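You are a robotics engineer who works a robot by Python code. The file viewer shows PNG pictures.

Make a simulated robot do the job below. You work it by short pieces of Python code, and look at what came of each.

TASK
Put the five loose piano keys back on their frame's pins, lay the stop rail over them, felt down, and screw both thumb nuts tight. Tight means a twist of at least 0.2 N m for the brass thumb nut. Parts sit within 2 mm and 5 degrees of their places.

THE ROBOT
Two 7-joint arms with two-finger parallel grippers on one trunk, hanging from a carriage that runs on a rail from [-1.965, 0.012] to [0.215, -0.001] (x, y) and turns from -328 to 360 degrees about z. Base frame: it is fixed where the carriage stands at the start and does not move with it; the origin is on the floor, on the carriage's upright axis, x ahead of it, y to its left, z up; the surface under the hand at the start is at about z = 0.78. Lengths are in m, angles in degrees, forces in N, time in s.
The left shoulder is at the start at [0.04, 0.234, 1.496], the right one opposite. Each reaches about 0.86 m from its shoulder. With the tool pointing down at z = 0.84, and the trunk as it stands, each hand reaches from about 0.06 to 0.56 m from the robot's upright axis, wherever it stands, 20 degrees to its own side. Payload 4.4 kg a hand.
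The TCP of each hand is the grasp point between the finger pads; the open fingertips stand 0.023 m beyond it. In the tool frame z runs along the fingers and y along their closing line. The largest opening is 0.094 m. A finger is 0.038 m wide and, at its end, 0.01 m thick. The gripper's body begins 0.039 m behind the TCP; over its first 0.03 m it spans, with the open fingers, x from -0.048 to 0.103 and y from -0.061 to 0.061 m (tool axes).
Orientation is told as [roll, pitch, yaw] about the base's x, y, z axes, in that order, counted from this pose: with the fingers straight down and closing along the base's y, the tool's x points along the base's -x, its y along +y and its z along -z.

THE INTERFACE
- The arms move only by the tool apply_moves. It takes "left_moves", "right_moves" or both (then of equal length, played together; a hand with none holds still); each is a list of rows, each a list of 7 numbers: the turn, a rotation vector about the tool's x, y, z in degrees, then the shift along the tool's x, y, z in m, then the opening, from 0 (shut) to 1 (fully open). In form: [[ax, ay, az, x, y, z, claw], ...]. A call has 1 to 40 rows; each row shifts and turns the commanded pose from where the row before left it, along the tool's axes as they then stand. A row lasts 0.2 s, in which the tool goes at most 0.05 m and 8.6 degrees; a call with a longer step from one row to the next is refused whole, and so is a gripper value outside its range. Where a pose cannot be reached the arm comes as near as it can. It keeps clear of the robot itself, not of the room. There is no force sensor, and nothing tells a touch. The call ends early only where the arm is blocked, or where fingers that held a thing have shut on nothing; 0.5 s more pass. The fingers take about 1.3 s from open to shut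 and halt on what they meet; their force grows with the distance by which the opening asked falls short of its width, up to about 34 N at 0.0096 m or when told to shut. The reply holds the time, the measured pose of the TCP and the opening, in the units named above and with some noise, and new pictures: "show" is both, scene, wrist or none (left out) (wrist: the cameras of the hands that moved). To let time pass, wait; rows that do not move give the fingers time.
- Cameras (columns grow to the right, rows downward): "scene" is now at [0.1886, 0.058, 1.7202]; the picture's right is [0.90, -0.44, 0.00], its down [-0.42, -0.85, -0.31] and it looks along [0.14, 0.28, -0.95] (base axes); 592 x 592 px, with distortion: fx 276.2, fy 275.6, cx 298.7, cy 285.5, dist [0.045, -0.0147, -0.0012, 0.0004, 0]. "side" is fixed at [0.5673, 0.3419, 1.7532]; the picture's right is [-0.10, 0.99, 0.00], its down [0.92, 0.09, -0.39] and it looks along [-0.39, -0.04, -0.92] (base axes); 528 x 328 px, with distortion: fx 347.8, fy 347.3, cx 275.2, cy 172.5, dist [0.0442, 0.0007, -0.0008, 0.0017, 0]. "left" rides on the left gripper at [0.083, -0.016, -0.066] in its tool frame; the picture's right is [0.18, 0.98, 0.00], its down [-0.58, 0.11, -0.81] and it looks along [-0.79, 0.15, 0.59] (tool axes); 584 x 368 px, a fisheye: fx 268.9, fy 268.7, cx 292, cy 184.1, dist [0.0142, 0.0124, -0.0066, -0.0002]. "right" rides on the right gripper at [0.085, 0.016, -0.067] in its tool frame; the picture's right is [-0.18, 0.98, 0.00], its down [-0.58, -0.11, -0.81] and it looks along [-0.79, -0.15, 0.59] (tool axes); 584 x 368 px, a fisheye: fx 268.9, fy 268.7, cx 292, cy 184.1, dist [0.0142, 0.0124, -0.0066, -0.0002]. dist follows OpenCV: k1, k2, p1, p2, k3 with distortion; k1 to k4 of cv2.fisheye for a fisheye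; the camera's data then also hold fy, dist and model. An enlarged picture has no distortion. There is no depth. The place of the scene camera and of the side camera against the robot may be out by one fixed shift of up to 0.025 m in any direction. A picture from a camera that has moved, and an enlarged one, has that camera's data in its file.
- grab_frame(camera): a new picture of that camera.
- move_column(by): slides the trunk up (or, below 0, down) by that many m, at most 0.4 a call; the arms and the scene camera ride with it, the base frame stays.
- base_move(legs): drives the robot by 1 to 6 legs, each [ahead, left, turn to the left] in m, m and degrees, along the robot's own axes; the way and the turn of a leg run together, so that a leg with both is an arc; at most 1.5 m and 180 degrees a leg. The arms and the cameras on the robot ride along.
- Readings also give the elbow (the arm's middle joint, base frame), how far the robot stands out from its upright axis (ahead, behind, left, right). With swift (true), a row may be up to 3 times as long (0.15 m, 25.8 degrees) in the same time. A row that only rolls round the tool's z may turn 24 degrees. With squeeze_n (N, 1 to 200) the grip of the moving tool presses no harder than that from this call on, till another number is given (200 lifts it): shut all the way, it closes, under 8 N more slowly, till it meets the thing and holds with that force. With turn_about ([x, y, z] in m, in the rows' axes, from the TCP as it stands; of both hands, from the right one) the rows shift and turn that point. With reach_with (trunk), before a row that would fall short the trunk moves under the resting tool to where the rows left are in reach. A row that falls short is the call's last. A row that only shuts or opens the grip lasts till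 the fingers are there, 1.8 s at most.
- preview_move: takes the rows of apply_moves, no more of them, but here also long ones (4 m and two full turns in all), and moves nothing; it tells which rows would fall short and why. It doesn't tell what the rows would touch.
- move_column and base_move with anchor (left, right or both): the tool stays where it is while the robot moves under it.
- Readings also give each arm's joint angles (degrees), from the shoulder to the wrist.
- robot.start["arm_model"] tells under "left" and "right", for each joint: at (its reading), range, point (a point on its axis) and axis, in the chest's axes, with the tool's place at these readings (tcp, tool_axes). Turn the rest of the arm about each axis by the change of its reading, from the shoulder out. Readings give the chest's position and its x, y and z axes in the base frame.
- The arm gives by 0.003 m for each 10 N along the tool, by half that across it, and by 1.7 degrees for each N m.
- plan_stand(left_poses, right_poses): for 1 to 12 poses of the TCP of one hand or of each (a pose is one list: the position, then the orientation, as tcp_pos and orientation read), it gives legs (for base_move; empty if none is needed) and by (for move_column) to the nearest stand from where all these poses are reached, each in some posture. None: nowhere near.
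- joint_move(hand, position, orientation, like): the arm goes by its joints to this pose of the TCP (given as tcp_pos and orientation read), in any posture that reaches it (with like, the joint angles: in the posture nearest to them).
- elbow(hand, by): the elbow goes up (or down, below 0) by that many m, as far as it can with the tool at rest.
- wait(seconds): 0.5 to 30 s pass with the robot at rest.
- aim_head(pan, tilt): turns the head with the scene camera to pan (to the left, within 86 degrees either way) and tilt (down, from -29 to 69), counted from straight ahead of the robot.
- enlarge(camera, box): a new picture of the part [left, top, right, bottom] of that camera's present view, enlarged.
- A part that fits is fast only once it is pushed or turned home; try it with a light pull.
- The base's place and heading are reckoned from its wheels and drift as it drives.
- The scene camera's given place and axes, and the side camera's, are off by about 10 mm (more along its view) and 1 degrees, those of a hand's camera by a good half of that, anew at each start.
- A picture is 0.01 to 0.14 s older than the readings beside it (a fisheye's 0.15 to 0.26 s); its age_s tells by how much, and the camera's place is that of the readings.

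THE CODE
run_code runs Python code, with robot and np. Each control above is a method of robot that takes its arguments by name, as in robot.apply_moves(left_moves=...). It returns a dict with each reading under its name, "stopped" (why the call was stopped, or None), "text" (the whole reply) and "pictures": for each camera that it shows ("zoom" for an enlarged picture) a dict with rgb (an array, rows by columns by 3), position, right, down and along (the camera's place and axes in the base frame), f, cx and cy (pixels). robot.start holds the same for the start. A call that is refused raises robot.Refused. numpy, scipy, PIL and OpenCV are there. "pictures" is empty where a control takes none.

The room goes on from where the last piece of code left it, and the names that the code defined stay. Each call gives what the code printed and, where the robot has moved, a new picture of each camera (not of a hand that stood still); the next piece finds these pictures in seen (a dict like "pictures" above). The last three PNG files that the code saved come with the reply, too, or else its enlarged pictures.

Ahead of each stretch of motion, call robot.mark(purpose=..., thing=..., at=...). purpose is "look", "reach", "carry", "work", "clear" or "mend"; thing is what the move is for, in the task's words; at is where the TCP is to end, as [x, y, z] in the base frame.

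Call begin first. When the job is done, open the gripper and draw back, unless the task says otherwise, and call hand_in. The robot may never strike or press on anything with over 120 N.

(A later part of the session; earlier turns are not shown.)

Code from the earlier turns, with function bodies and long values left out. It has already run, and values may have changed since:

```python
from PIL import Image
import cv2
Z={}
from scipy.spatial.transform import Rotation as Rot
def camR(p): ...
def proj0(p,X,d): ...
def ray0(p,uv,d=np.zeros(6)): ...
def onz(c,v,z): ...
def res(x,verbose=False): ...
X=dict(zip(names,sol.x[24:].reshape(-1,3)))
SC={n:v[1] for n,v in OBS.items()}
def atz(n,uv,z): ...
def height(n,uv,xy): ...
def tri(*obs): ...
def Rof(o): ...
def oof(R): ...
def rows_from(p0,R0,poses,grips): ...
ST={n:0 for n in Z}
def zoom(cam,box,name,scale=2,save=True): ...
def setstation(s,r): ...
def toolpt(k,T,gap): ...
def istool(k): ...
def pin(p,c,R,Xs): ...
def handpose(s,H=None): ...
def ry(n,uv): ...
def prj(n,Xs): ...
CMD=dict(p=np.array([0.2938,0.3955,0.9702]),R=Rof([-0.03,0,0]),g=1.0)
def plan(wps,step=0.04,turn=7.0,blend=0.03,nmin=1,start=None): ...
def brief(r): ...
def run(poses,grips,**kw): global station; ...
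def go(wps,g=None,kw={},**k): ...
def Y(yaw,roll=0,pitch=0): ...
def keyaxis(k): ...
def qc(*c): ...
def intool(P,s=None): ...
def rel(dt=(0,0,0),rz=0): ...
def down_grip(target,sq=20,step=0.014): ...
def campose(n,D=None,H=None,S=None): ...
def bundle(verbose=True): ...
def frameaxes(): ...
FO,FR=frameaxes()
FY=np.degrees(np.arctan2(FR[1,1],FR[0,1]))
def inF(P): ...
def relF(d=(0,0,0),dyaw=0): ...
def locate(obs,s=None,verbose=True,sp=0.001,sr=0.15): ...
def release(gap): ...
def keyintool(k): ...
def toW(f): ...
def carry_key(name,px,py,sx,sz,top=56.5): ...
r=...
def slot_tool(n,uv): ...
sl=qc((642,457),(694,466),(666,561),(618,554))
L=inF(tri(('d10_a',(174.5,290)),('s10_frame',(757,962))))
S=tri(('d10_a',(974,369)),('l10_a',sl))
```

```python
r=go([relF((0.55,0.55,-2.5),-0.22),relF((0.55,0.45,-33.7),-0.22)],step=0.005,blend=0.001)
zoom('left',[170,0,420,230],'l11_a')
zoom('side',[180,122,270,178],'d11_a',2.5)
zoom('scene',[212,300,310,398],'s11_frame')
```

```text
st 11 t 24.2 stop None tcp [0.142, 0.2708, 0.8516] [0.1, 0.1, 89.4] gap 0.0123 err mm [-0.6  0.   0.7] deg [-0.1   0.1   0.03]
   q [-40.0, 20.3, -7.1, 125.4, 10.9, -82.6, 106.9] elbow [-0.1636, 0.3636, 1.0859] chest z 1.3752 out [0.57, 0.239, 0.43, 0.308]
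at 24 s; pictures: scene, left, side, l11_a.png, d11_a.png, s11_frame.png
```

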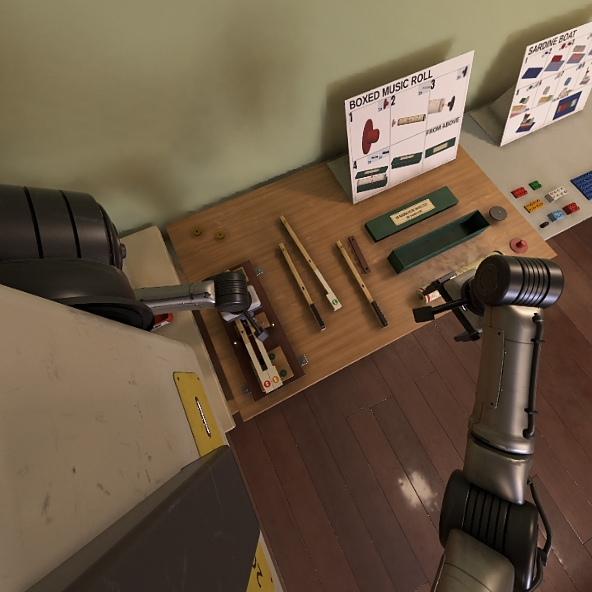

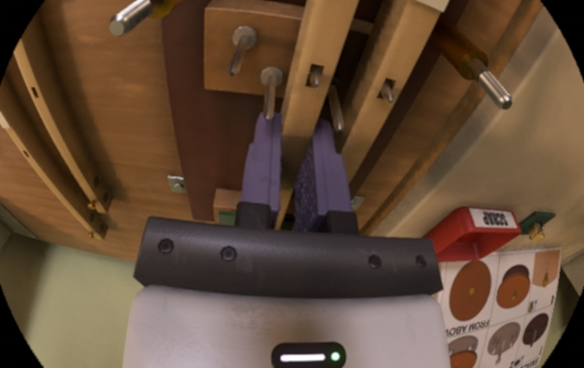

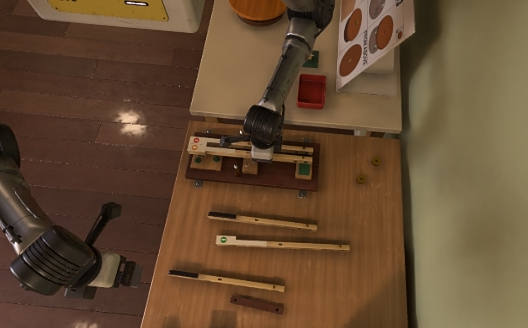

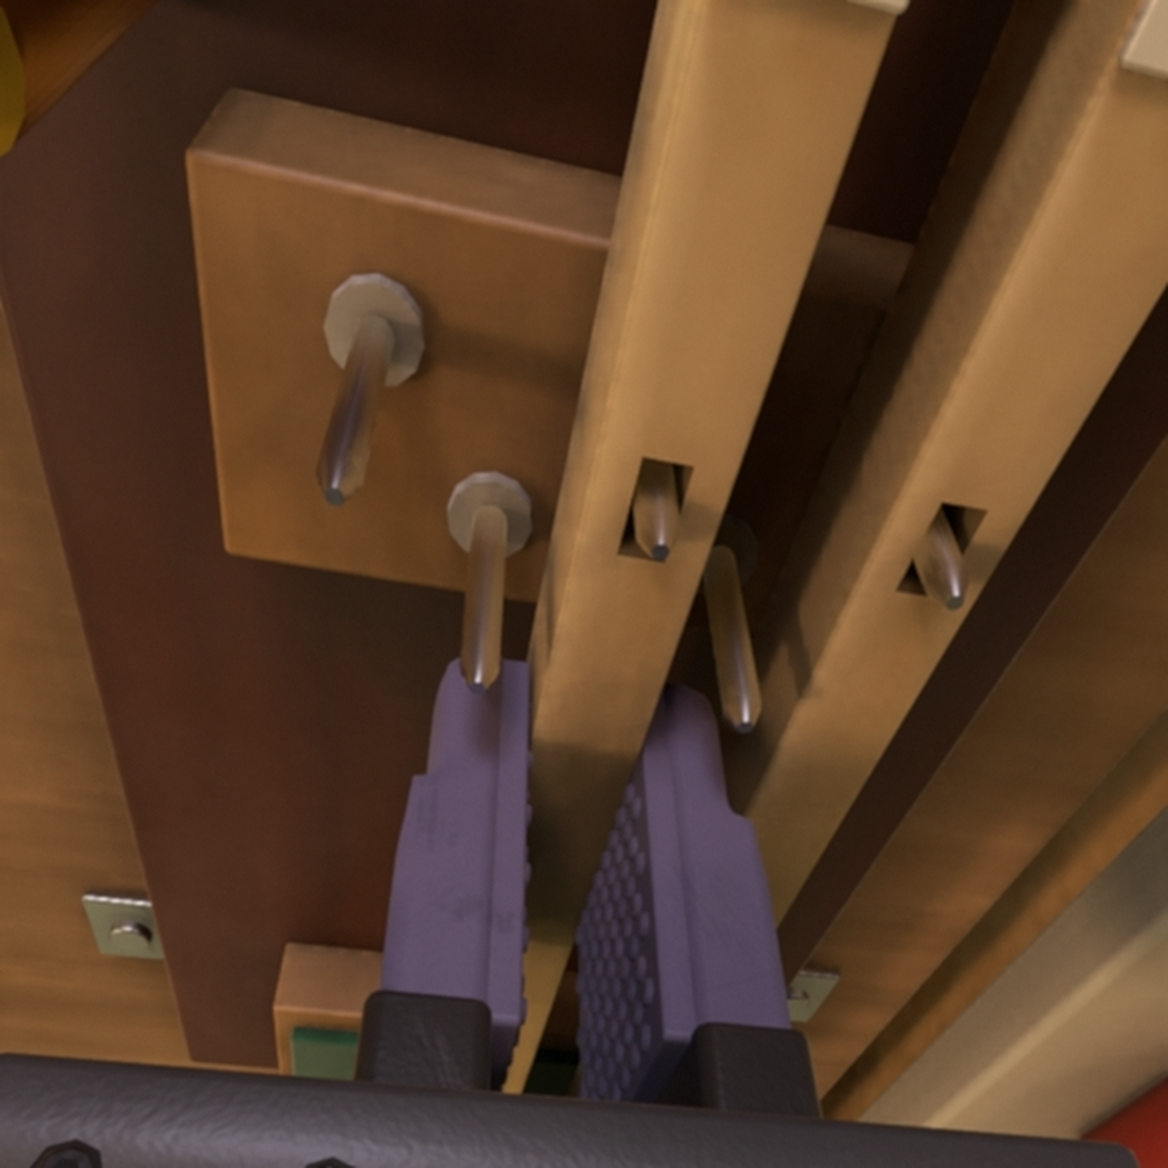

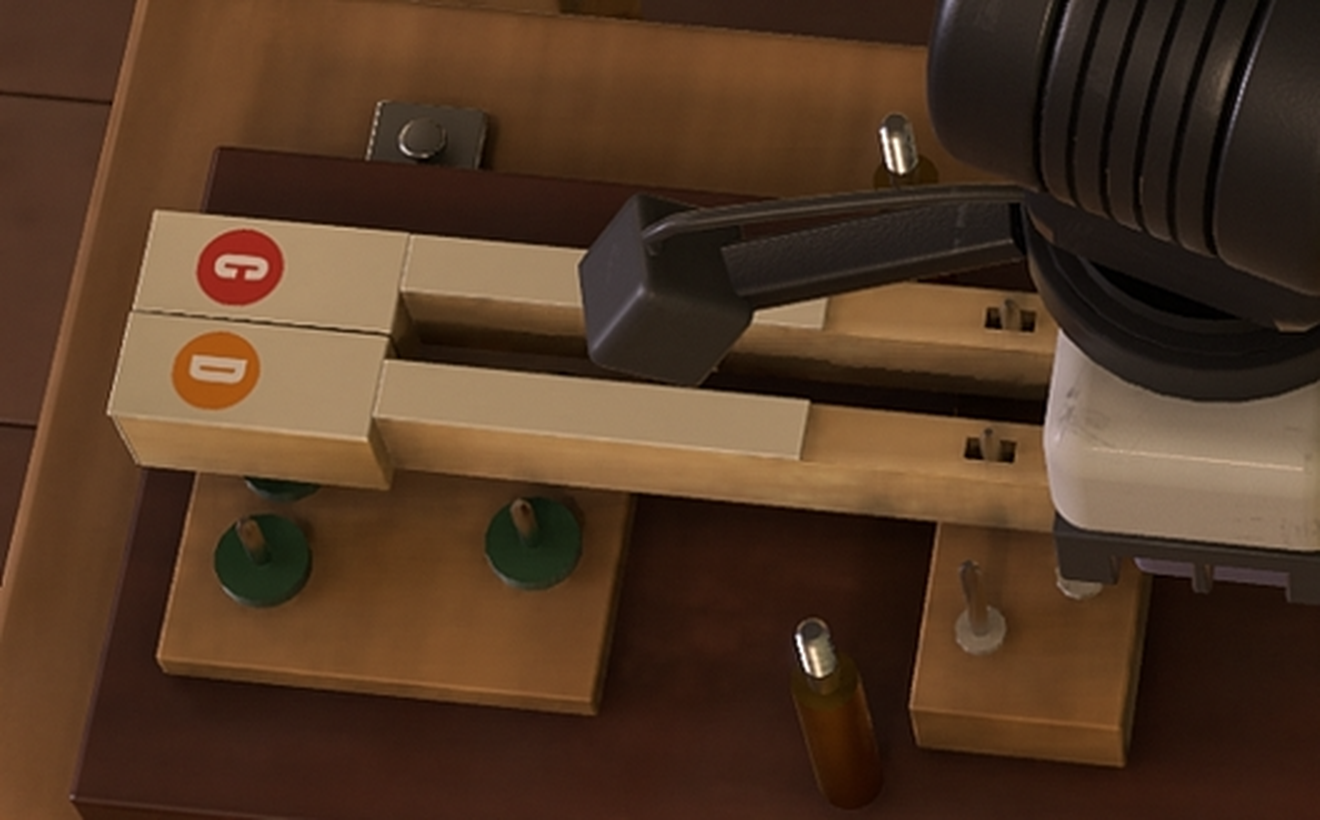

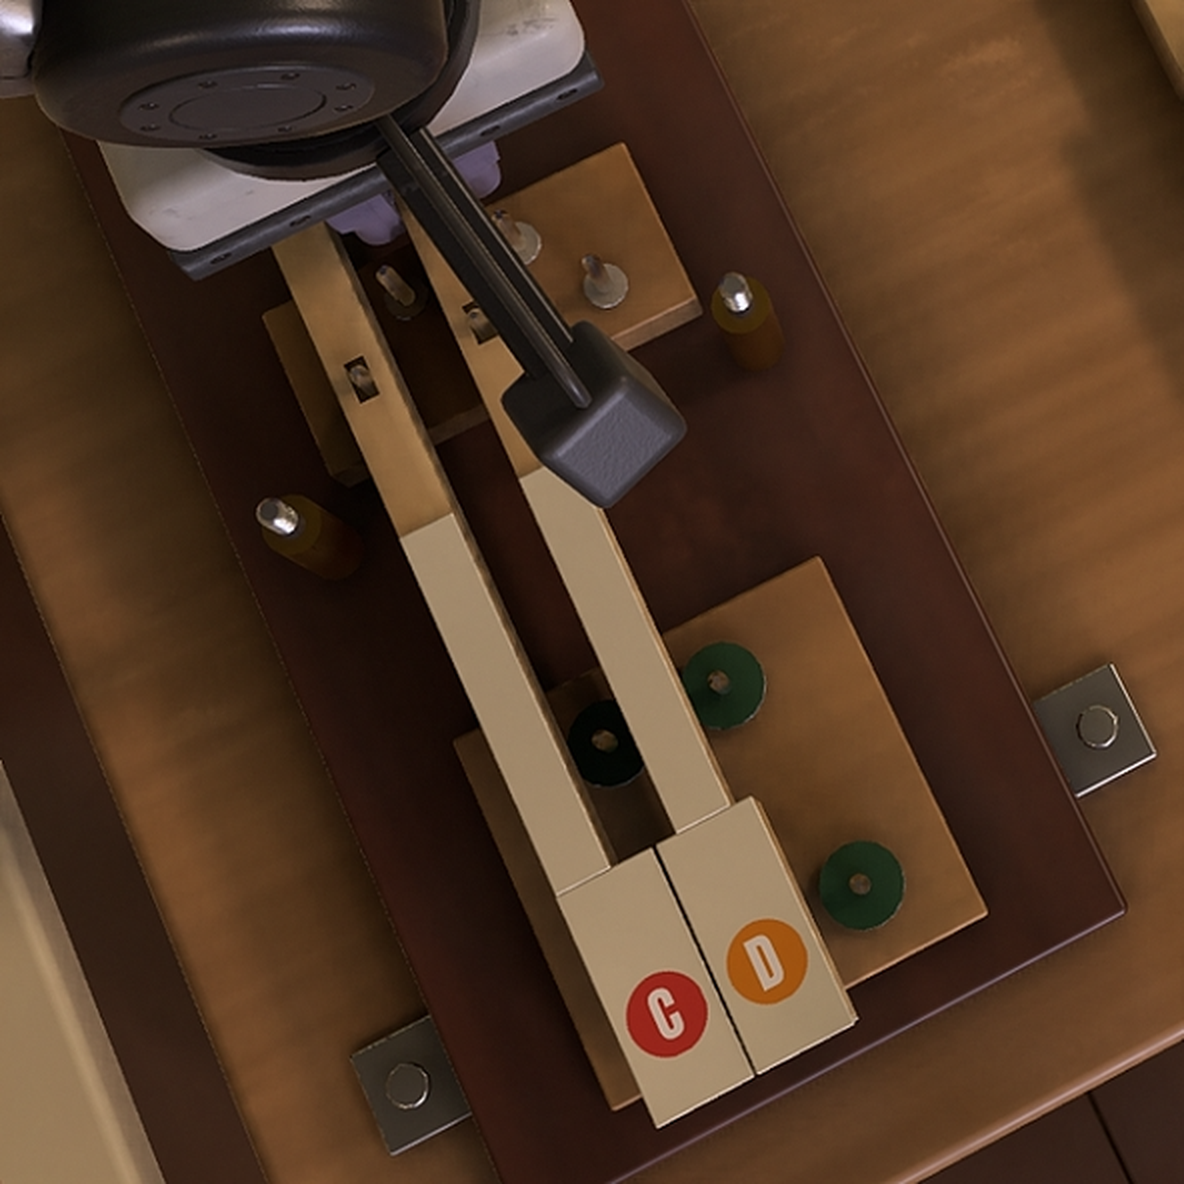

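```python
print(inF(tri(('d11_a',(216,370)),('s11_frame',(767,961.5)))))
robot.mark(purpose='clear',thing='piano key D',at=[float(CMD['p'][0]),float(CMD['p'][1]),0.89])
r=release(0.017)
def reach_key(k,name,sx,zh=0.836,gap=0.024,zg=0.811):
    d,yw=keyaxis(k); g=X[k+'s']+sx*d; print(g,yw)
    robot.mark(purpose='reach',thing=name,at=[float(g[0]),float(g[1]),zg])
    poses=plan([([CMD['p'][0],CMD['p'][1],0.895],CMD['R']),([g[0]-0.015,g[1],0.88],Y(yw)),([g[0],g[1],zh],Y(yw))],step=0.035,blend=0.025)
    return run(poses,[CMD['g']]*3+[gap/0.094]*(len(poses)-3))
r=reach_key('E','piano key E',0.0485)
zoom('left',[130,0,450,240],'l13_a')
zoom('side',[180,115,340,200],'d13',2.5)
```

```text
[  -0.   -152.4    24.93]
st 12 t 25.0 stop None tcp [0.1421, 0.2708, 0.8516] [0.1, 0.1, 89.4] gap 0.0169 err mm [-0.5  0.   0.7] deg [-0.1   0.1   0.03]
   q [-40.0, 20.3, -7.1, 125.4, 10.8, -82.6, 106.9] elbow [-0.1636, 0.3636, 1.0859] chest z 1.3753 out [0.57, 0.239, 0.43, 0.308]
[0.3812 0.3867 0.801 ] 93.0364007079087
st 13 t 27.9 stop None tcp [0.3813, 0.387, 0.8369] [0.2, 0.0, 93.1] gap 0.0244 err mm [0.1 0.3 0.9] deg [-0.01  0.2   0.06]
   q [-2.4, 25.3, -2.6, 92.2, 25.3, -88.6, 96.5] elbow [0.0599, 0.3926, 1.0345] chest z 1.3751 out [0.57, 0.094, 0.46, 0.308]
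at 28 s; pictures: scene, left, side, l13_a.png, d13.png
```

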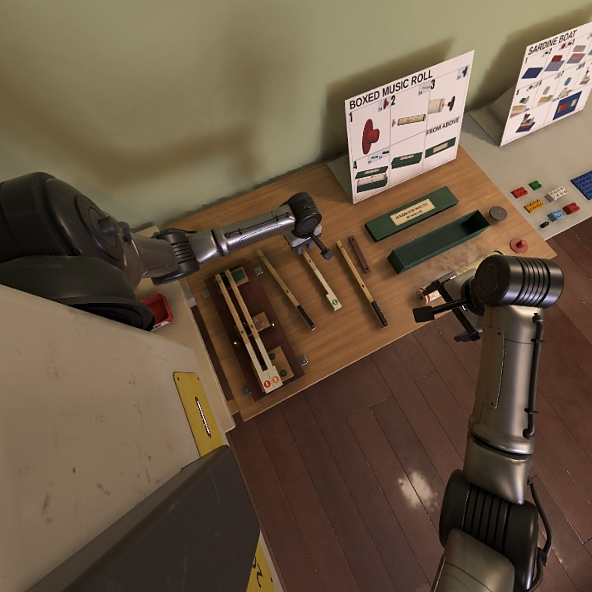

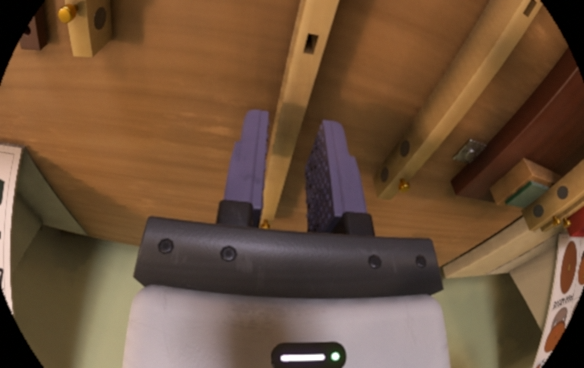

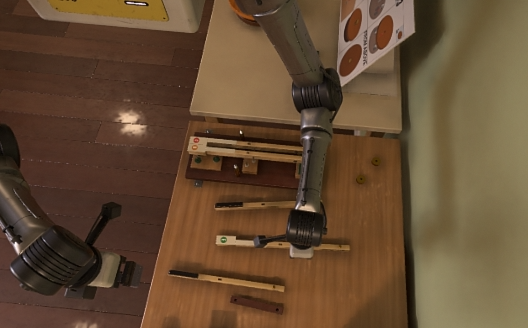

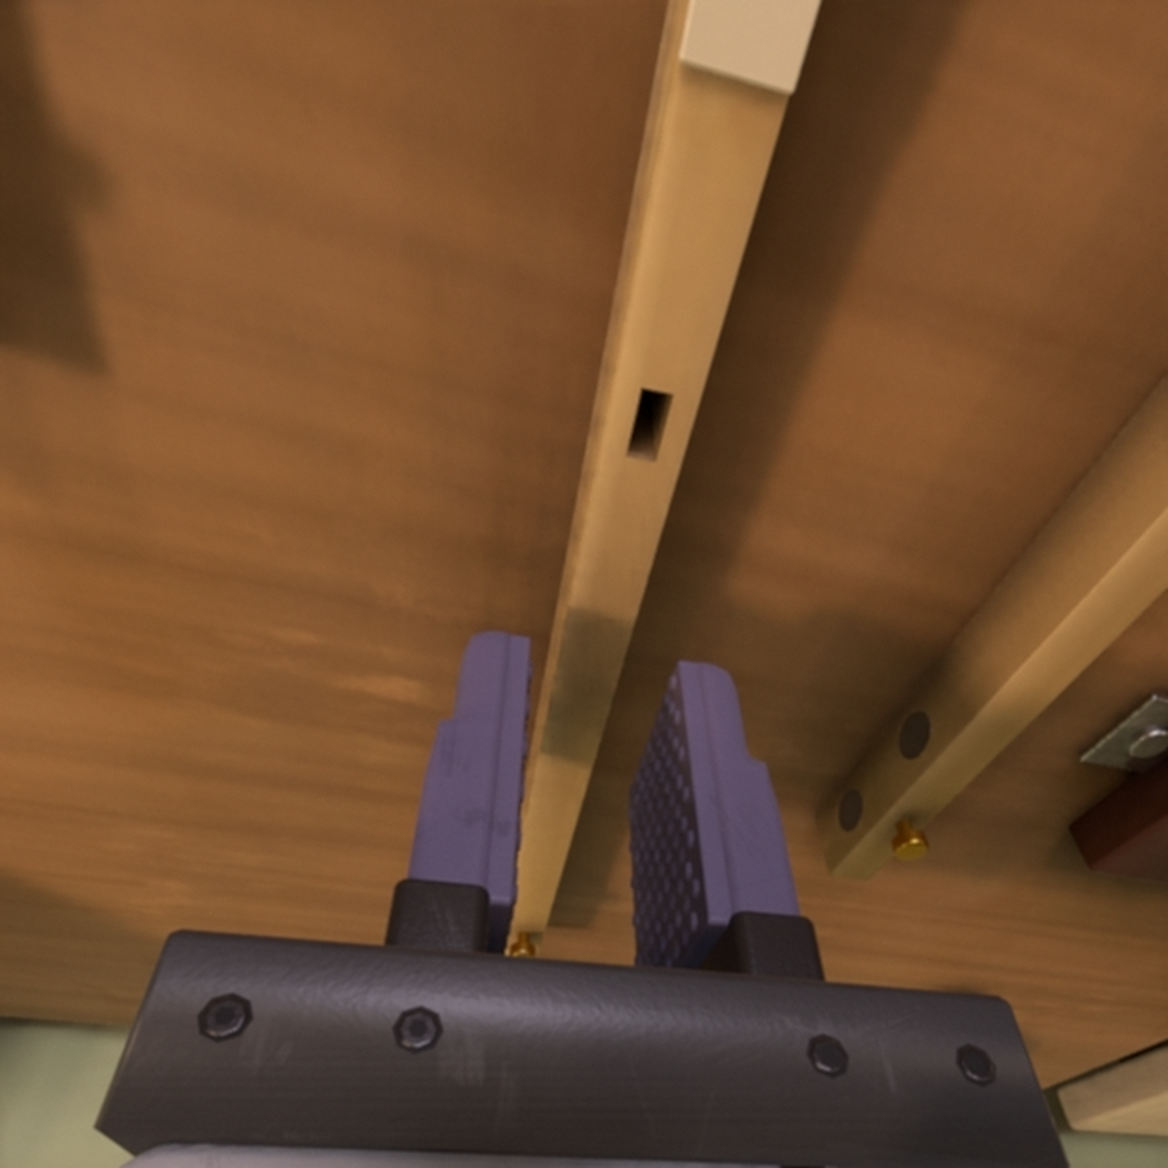

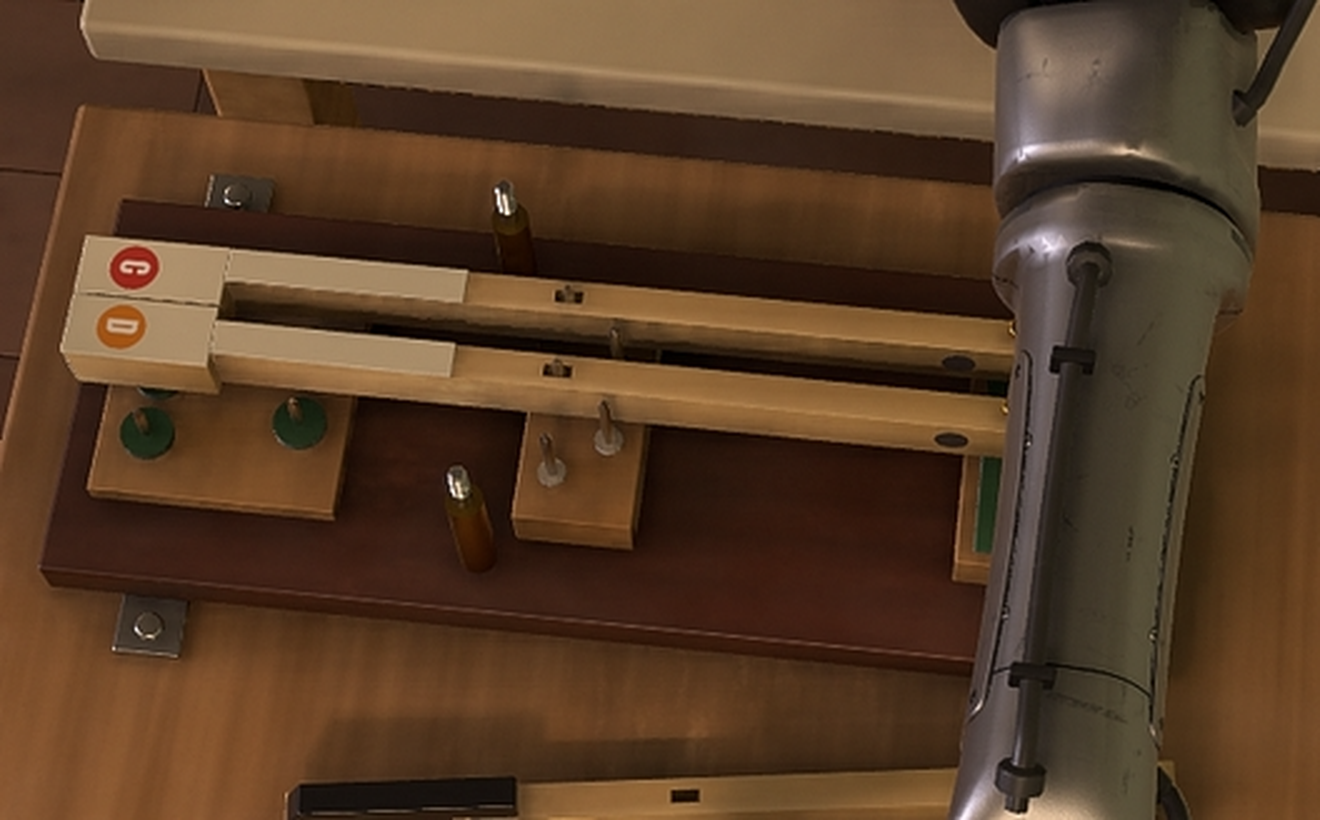

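```python
def overlay(n,pts,col=(0,255,255)):
    p=Z[n]; s=SC[n]; im=Image.fromarray(p['rgb']); a=np.array(im.resize((int(im.width*s),int(im.height*s)),Image.LANCZOS))
    for P in pts:
        u,v=prj(n,P)
        if -50<u<3000 and -50<v<3000: cv2.drawMarker(a,(int(u),int(v)),col,cv2.MARKER_CROSS,11,1)
    Image.fromarray(a).save(n+'.png')
pts=[X[k] for k in ['Es','El','Et1','Et2','B2s','B2t1','B2t2','R1','R2','N1','N2','B1s','br3']]
zoom('side',[160,150,400,320],'d13_all',2.5); overlay('d13_all',pts)
zoom('scene',[245,240,345,340],'s13_b'); overlay('s13_b',pts)
zoom('side',[208,175,312,240],'d13_b',2.5)
```

```text
at 28 s; pictures: d13_all.png, s13_b.png, d13_b.png
```

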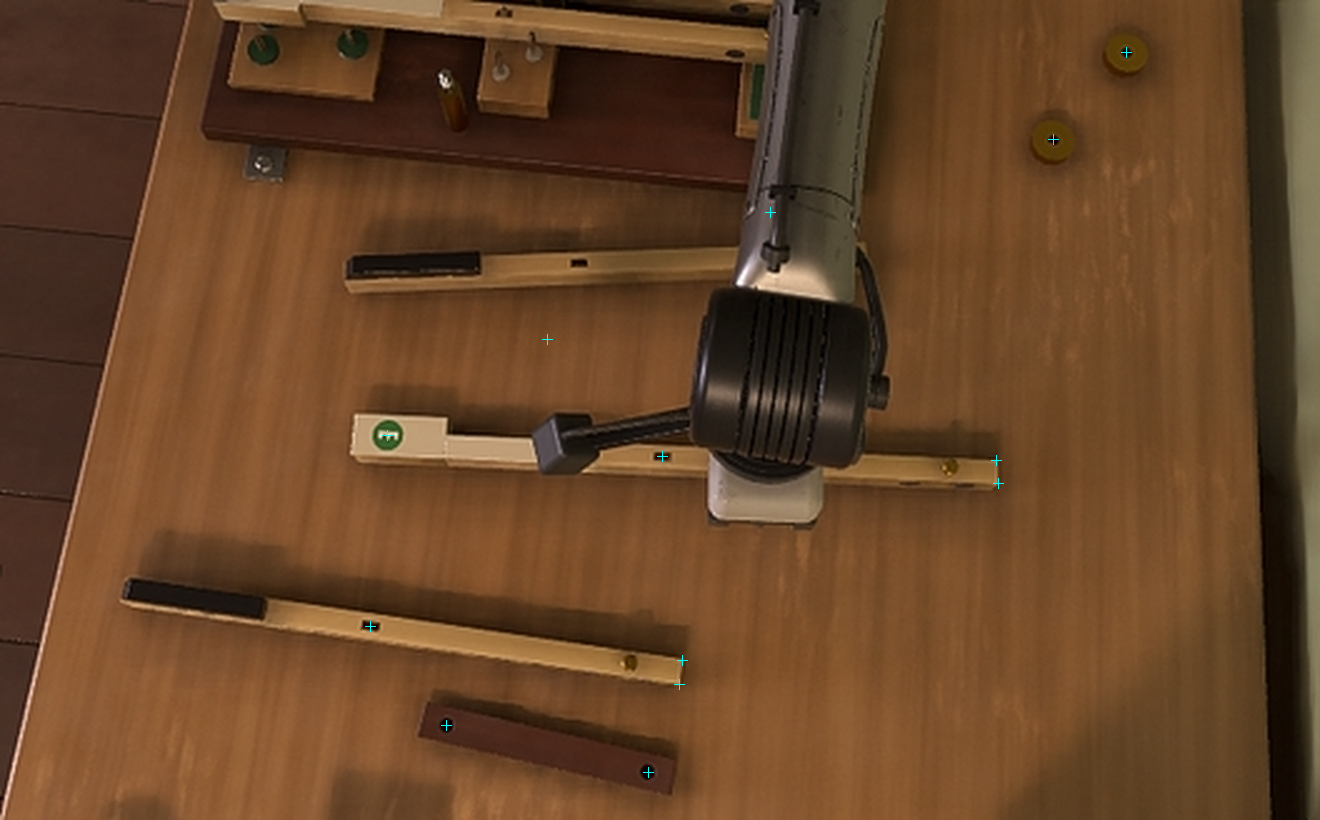

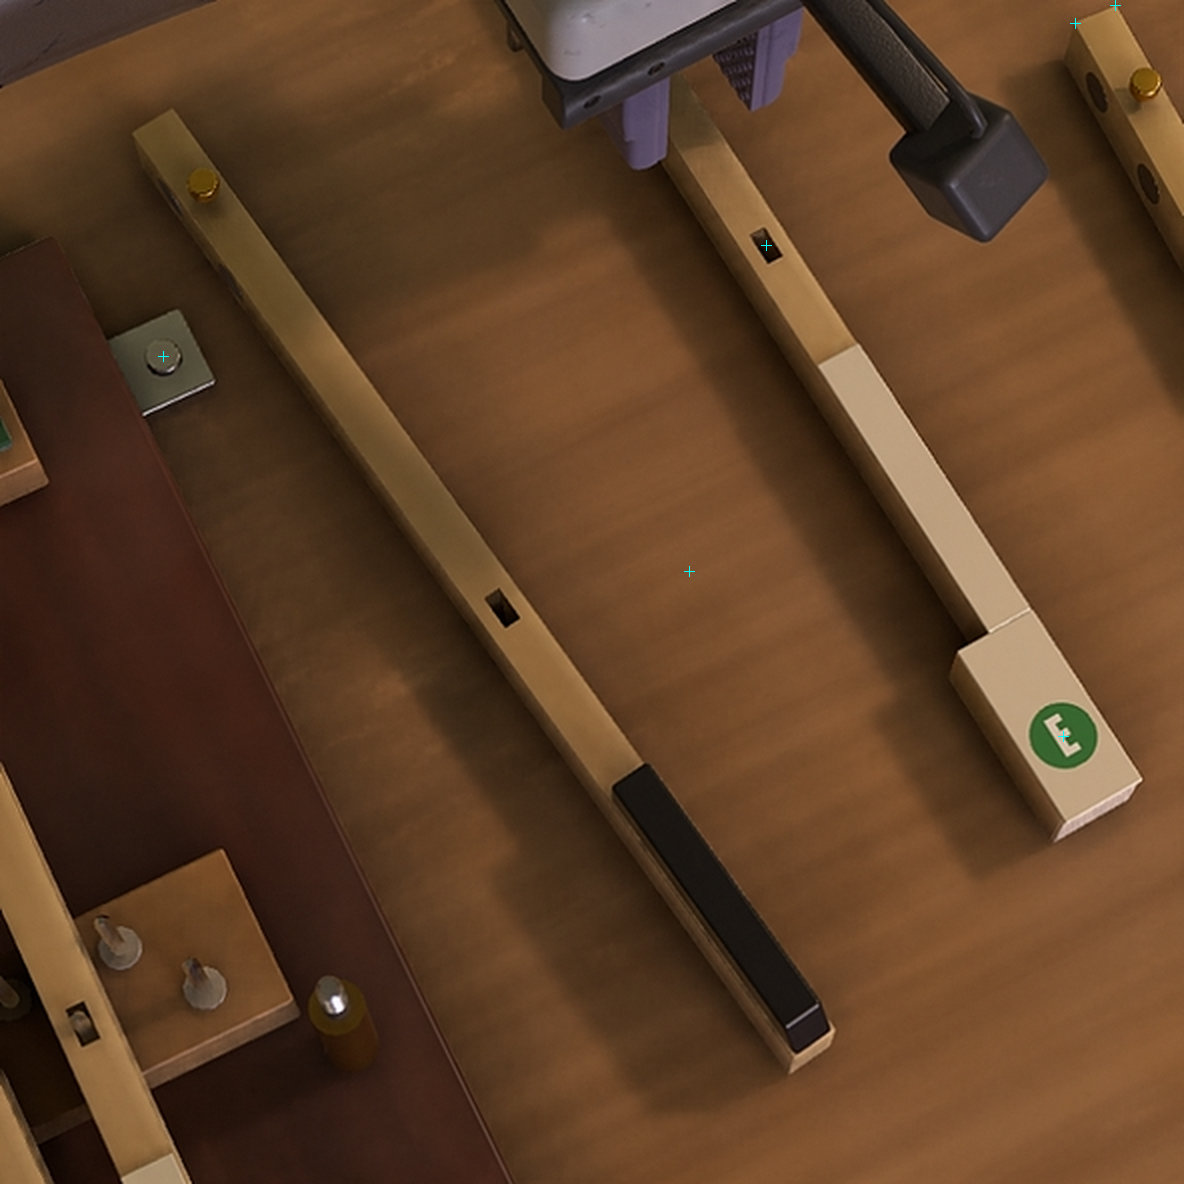

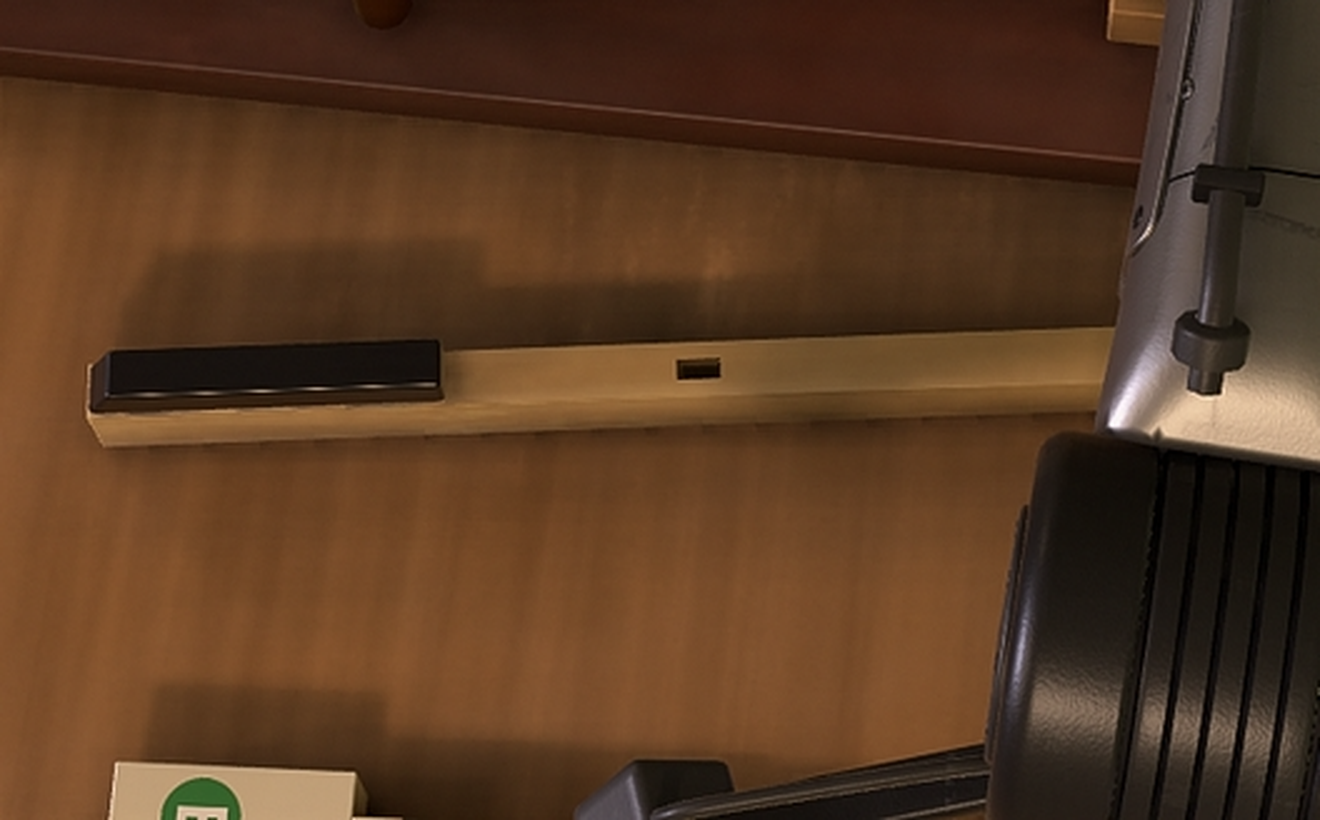

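```python
X['B3s']=tri(('s13_b',(502,608)),('d13_b',(699,369))); X['B3t1']=atz('s13_b',(134,132),0.801); X['B3t2']=atz('s13_b',(173,107),0.801); print(X['B3s'],keyaxis('B3'))
locate({'l13_a':dict(Es=qc((642,388),(673,394),(657,461),(627,455)),br3=(1151,743))})
s,a,y0=keyintool('E')
assert abs(y0)<0.002 and abs(a)<1
r=down_grip(rel((s[0]-0.0485,y0,s[2]-0.0095),a))
if r['stopped'] is None and 0.011<r['left_finger_gap']<0.0135:
    r=carry_key('piano key E',28.26+0.3,0.3,48.5,9.5)
    zoom('left',[170,0,420,230],'l15_a')
    zoom('side',[175,130,265,186],'d15_a',2.5)
    zoom('scene',[212,300,310,398],'s15_frame')
```

```text
[0.2772 0.2801 0.8008] (array([-0.1335,  0.991 ,  0.    ]), np.float64(97.6728851126169))
hand in F [238.65 167.65  18.65] [ 0.17  0.01 93.18] vs cmd [0.39 1.26 1.2 ] [-0.02  0.17  0.14] max res 1.0
slot [49.7301  0.4765 36.256 ] angle 0.1446726004628315 y at tcp 0.35092526783151967
st 14 t 30.1 stop None tcp [0.3796, 0.3866, 0.8097] [0.2, 0.0, 93.1] gap 0.0119 err mm [-1.3  1.1  0.5] deg [-0.01  0.2   0.21]
   q [-2.0, 24.1, -3.5, 87.4, 24.1, -84.4, 95.3] elbow [0.0602, 0.385, 1.0308] chest z 1.3751 out [0.57, 0.094, 0.452, 0.308]
st 15 t 32.9 stop None tcp [0.1711, 0.2707, 0.8854] [-0.1, -0.1, 89.9] gap 0.0119 err mm [0.5 0.1 0.8] deg [ 0.1  -0.1   0.31]
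   q [-36.0, 21.7, -7.0, 129.9, 13.0, -90.4, 108.9] elbow [-0.1416, 0.3706, 1.0752] chest z 1.3751 out [0.57, 0.215, 0.44, 0.308]
at 33 s; pictures: scene, left, side, l15_a.png, d15_a.png, s15_frame.png
```

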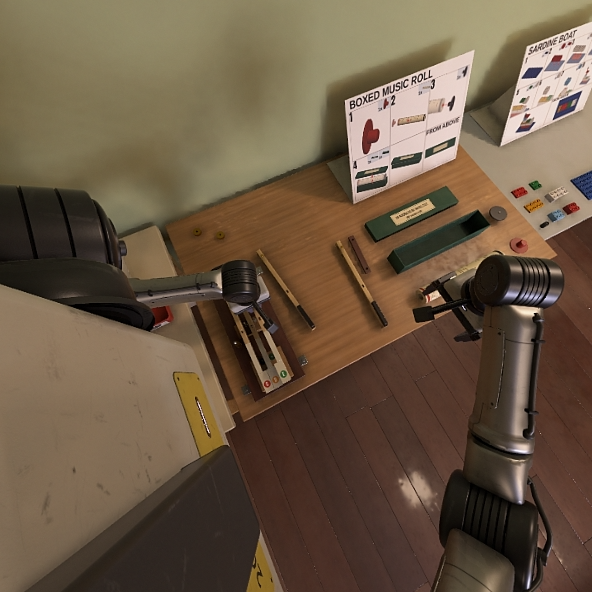

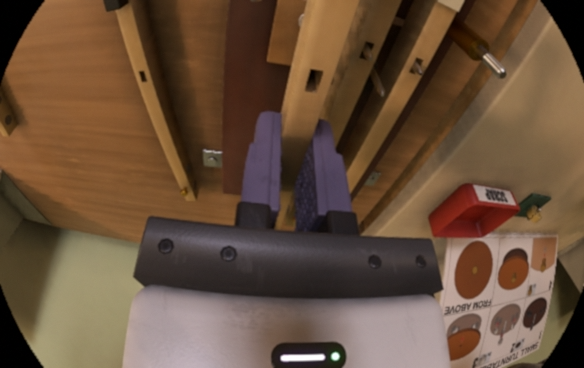

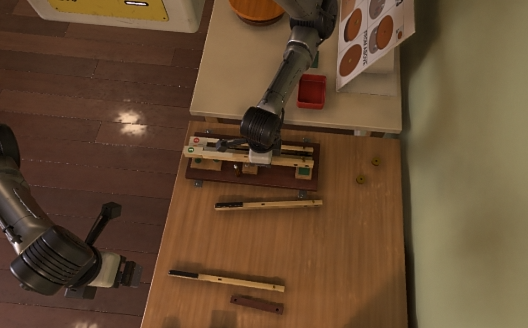

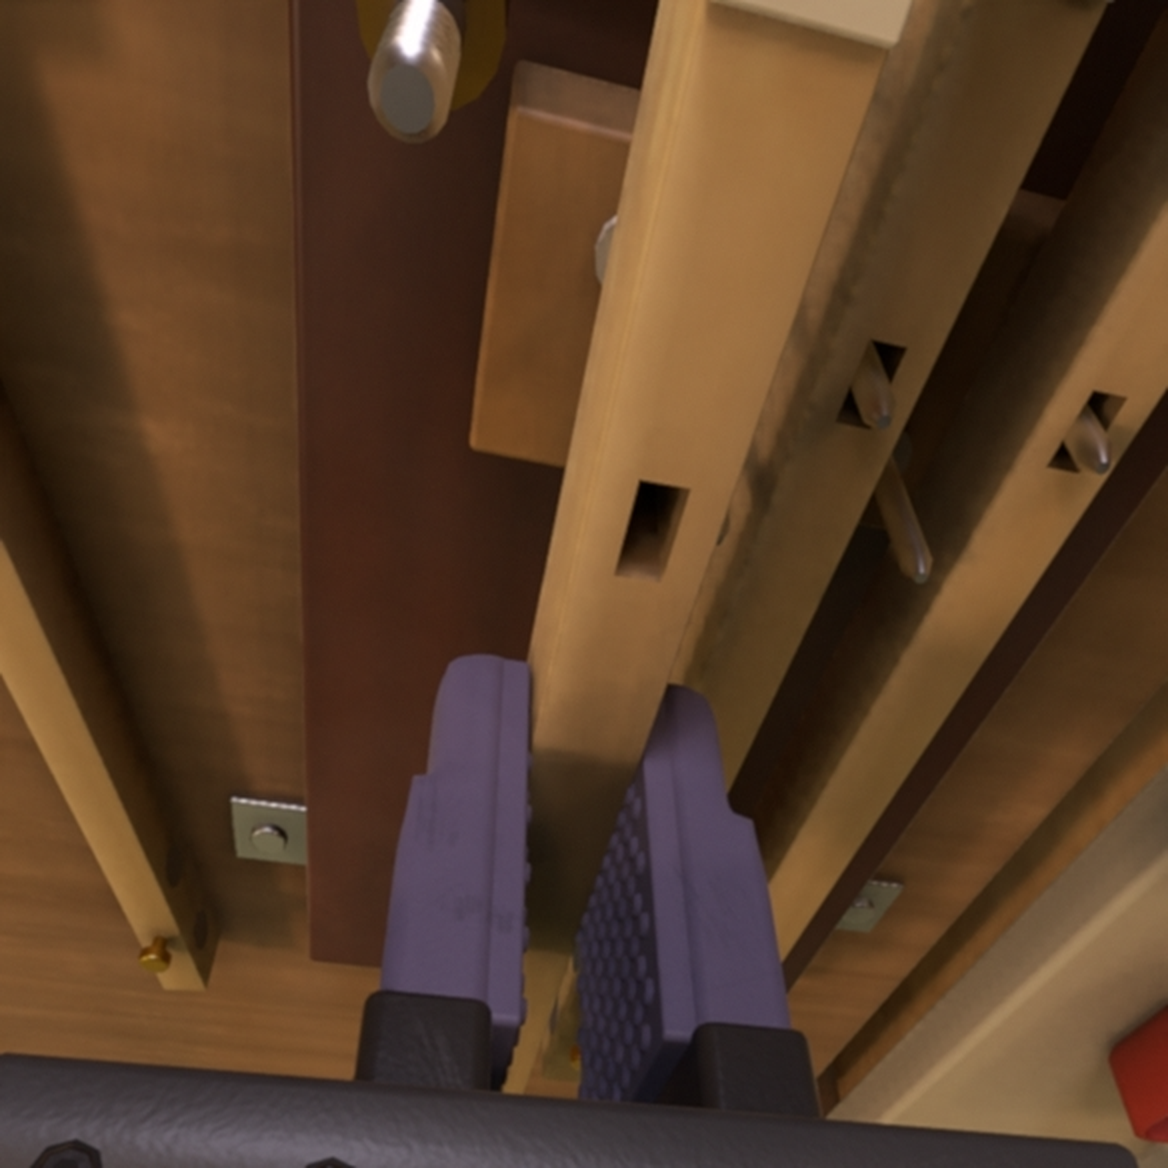

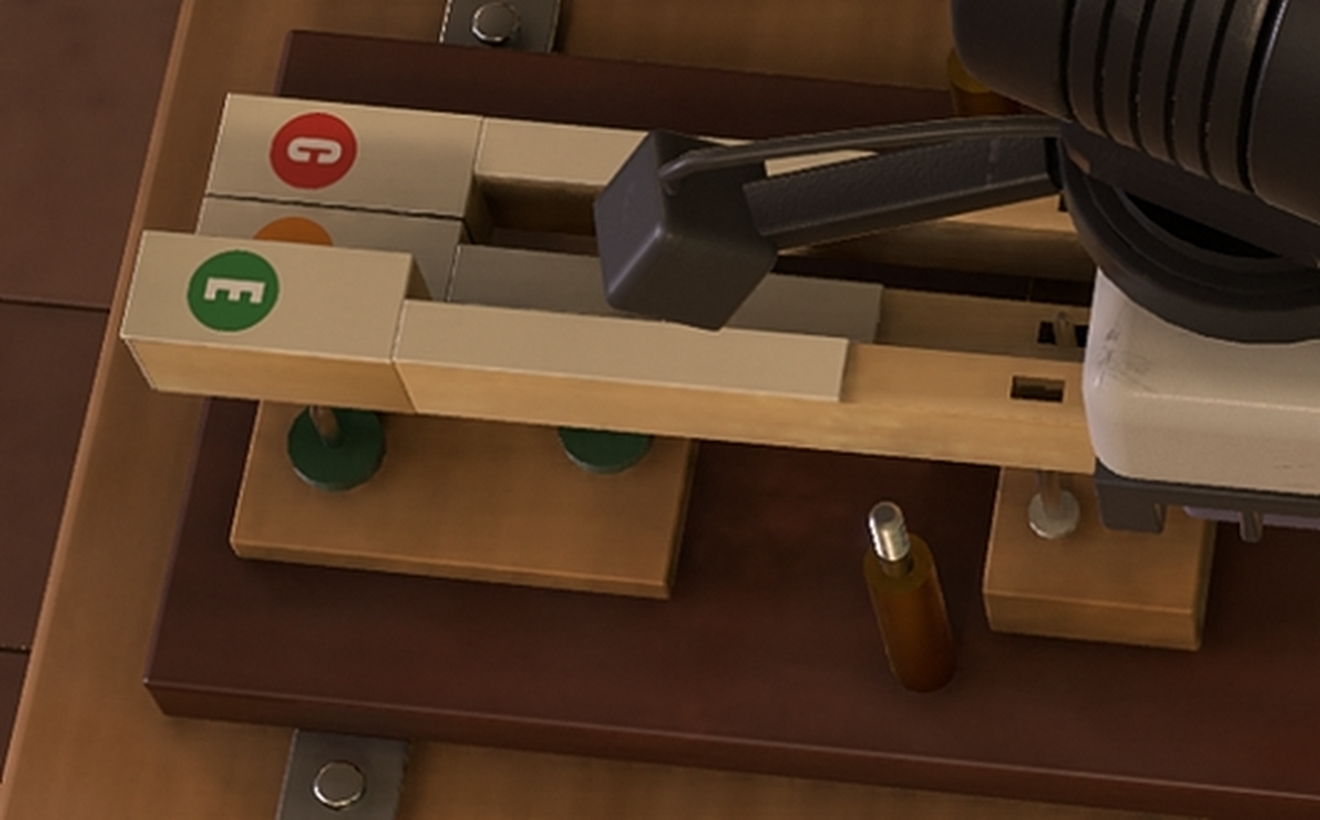

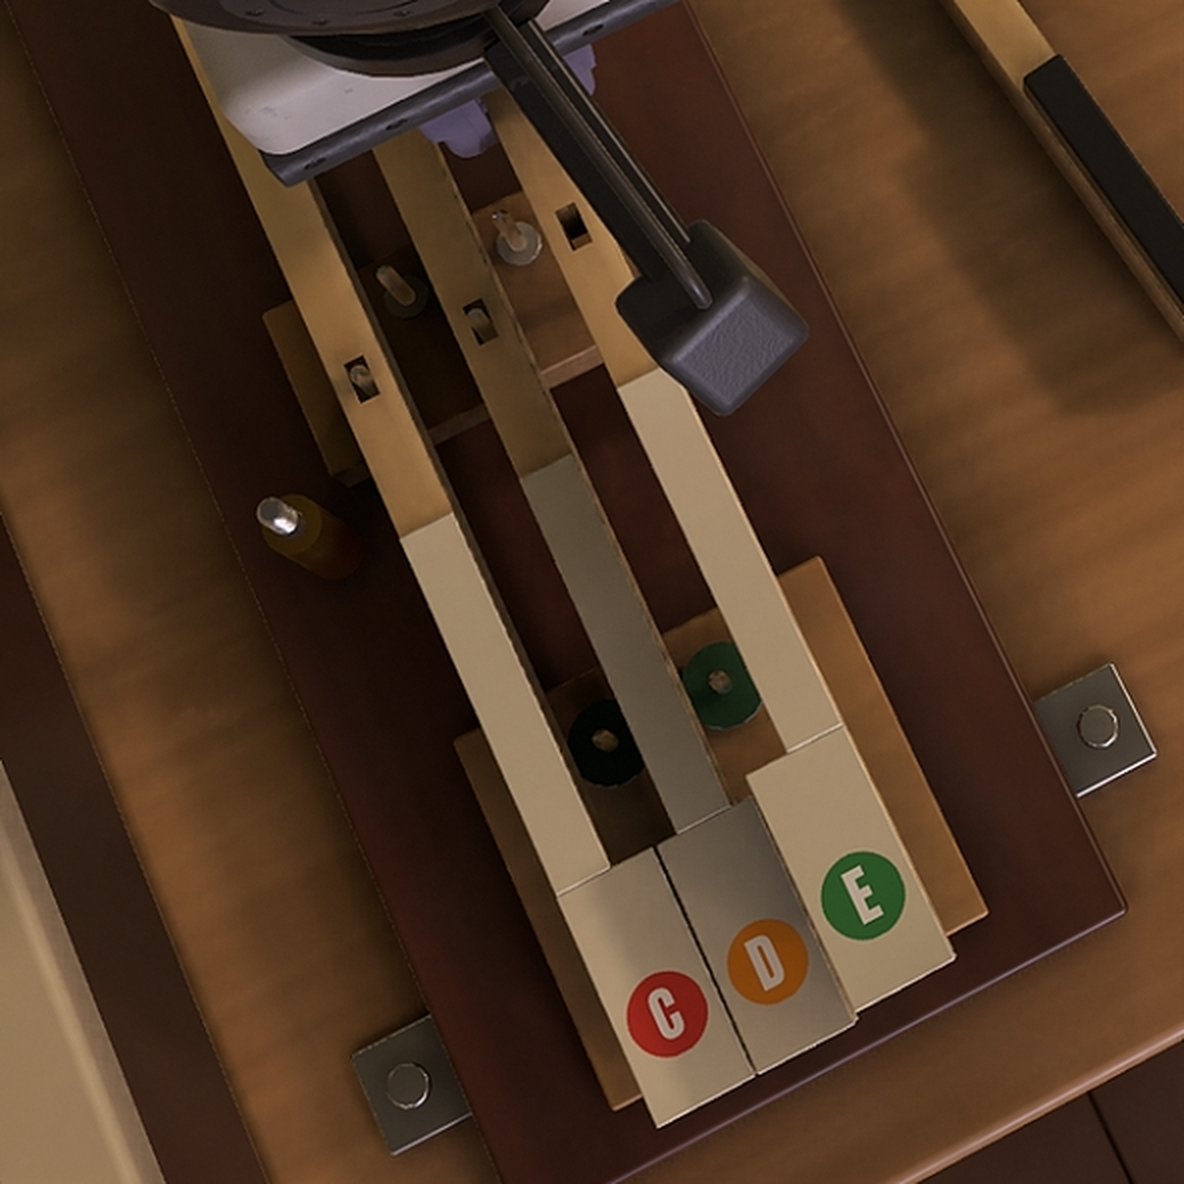

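```python
locate({'l15_a':dict(P2=(408,100),tD=(881,422),t1=(921,578),tC=(1103,469),br3=(268,840),br4=(864,907))})
sl=qc((639,479),(691,488),(662,581),(615,575))
L=inF(tri(('d15_a',(233,291)),('s15_frame',(863,896))));S=tri(('d15_a',(1037,389)),('l15_a',sl));S2=tri(('d15_a',(1037,389)),('s15_frame',(574,226))); print('label',L,'slot',inF(S),inF(S2),intool(S)*1000)
```

```text
hand in F [29.13 48.22 68.18] [-0.07 -0.33 89.73] vs cmd [ 0.57 -0.58  2.18] [ 0.33 -0.07  0.14] max res 3.3
label [  24.72 -150.87   58.19] slot [28.88  1.55 58.23] [28.78  1.55 57.76] [46.7305  0.3798  9.6816]
at 33 s; pictures: none, as the robot has not moved
```

```python
def relF(d=(0,0,0),dyaw=0,rx=0,ry_=0):
    return CMD['p']+FR@np.array(d,float)/1000, Rot.from_rotvec(FR@np.array([rx,ry_,dyaw],float),degrees=True).as_matrix()@CMD['R']
r=go([relF((-0.42,-1.5,-3.5),-0.2,-0.3)],step=0.004)
zoom('side',[175,130,265,186],'d16_a',2.5)
zoom('scene',[212,300,310,398],'s16_frame')
```

```text
st 16 t 33.9 stop None tcp [0.1711, 0.2686, 0.8824] [0.1, 0.4, 89.4] gap 0.0119 err mm [ 0.9 -0.5  1.3] deg [-0.1   0.1   0.01]
   q [-35.7, 21.6, -7.3, 129.2, 13.2, -90.0, 108.4] elbow [-0.1392, 0.3693, 1.0752] chest z 1.3751 out [0.57, 0.214, 0.438, 0.308]
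at 34 s; pictures: scene, left, side, d16_a.png, s16_frame.png
```

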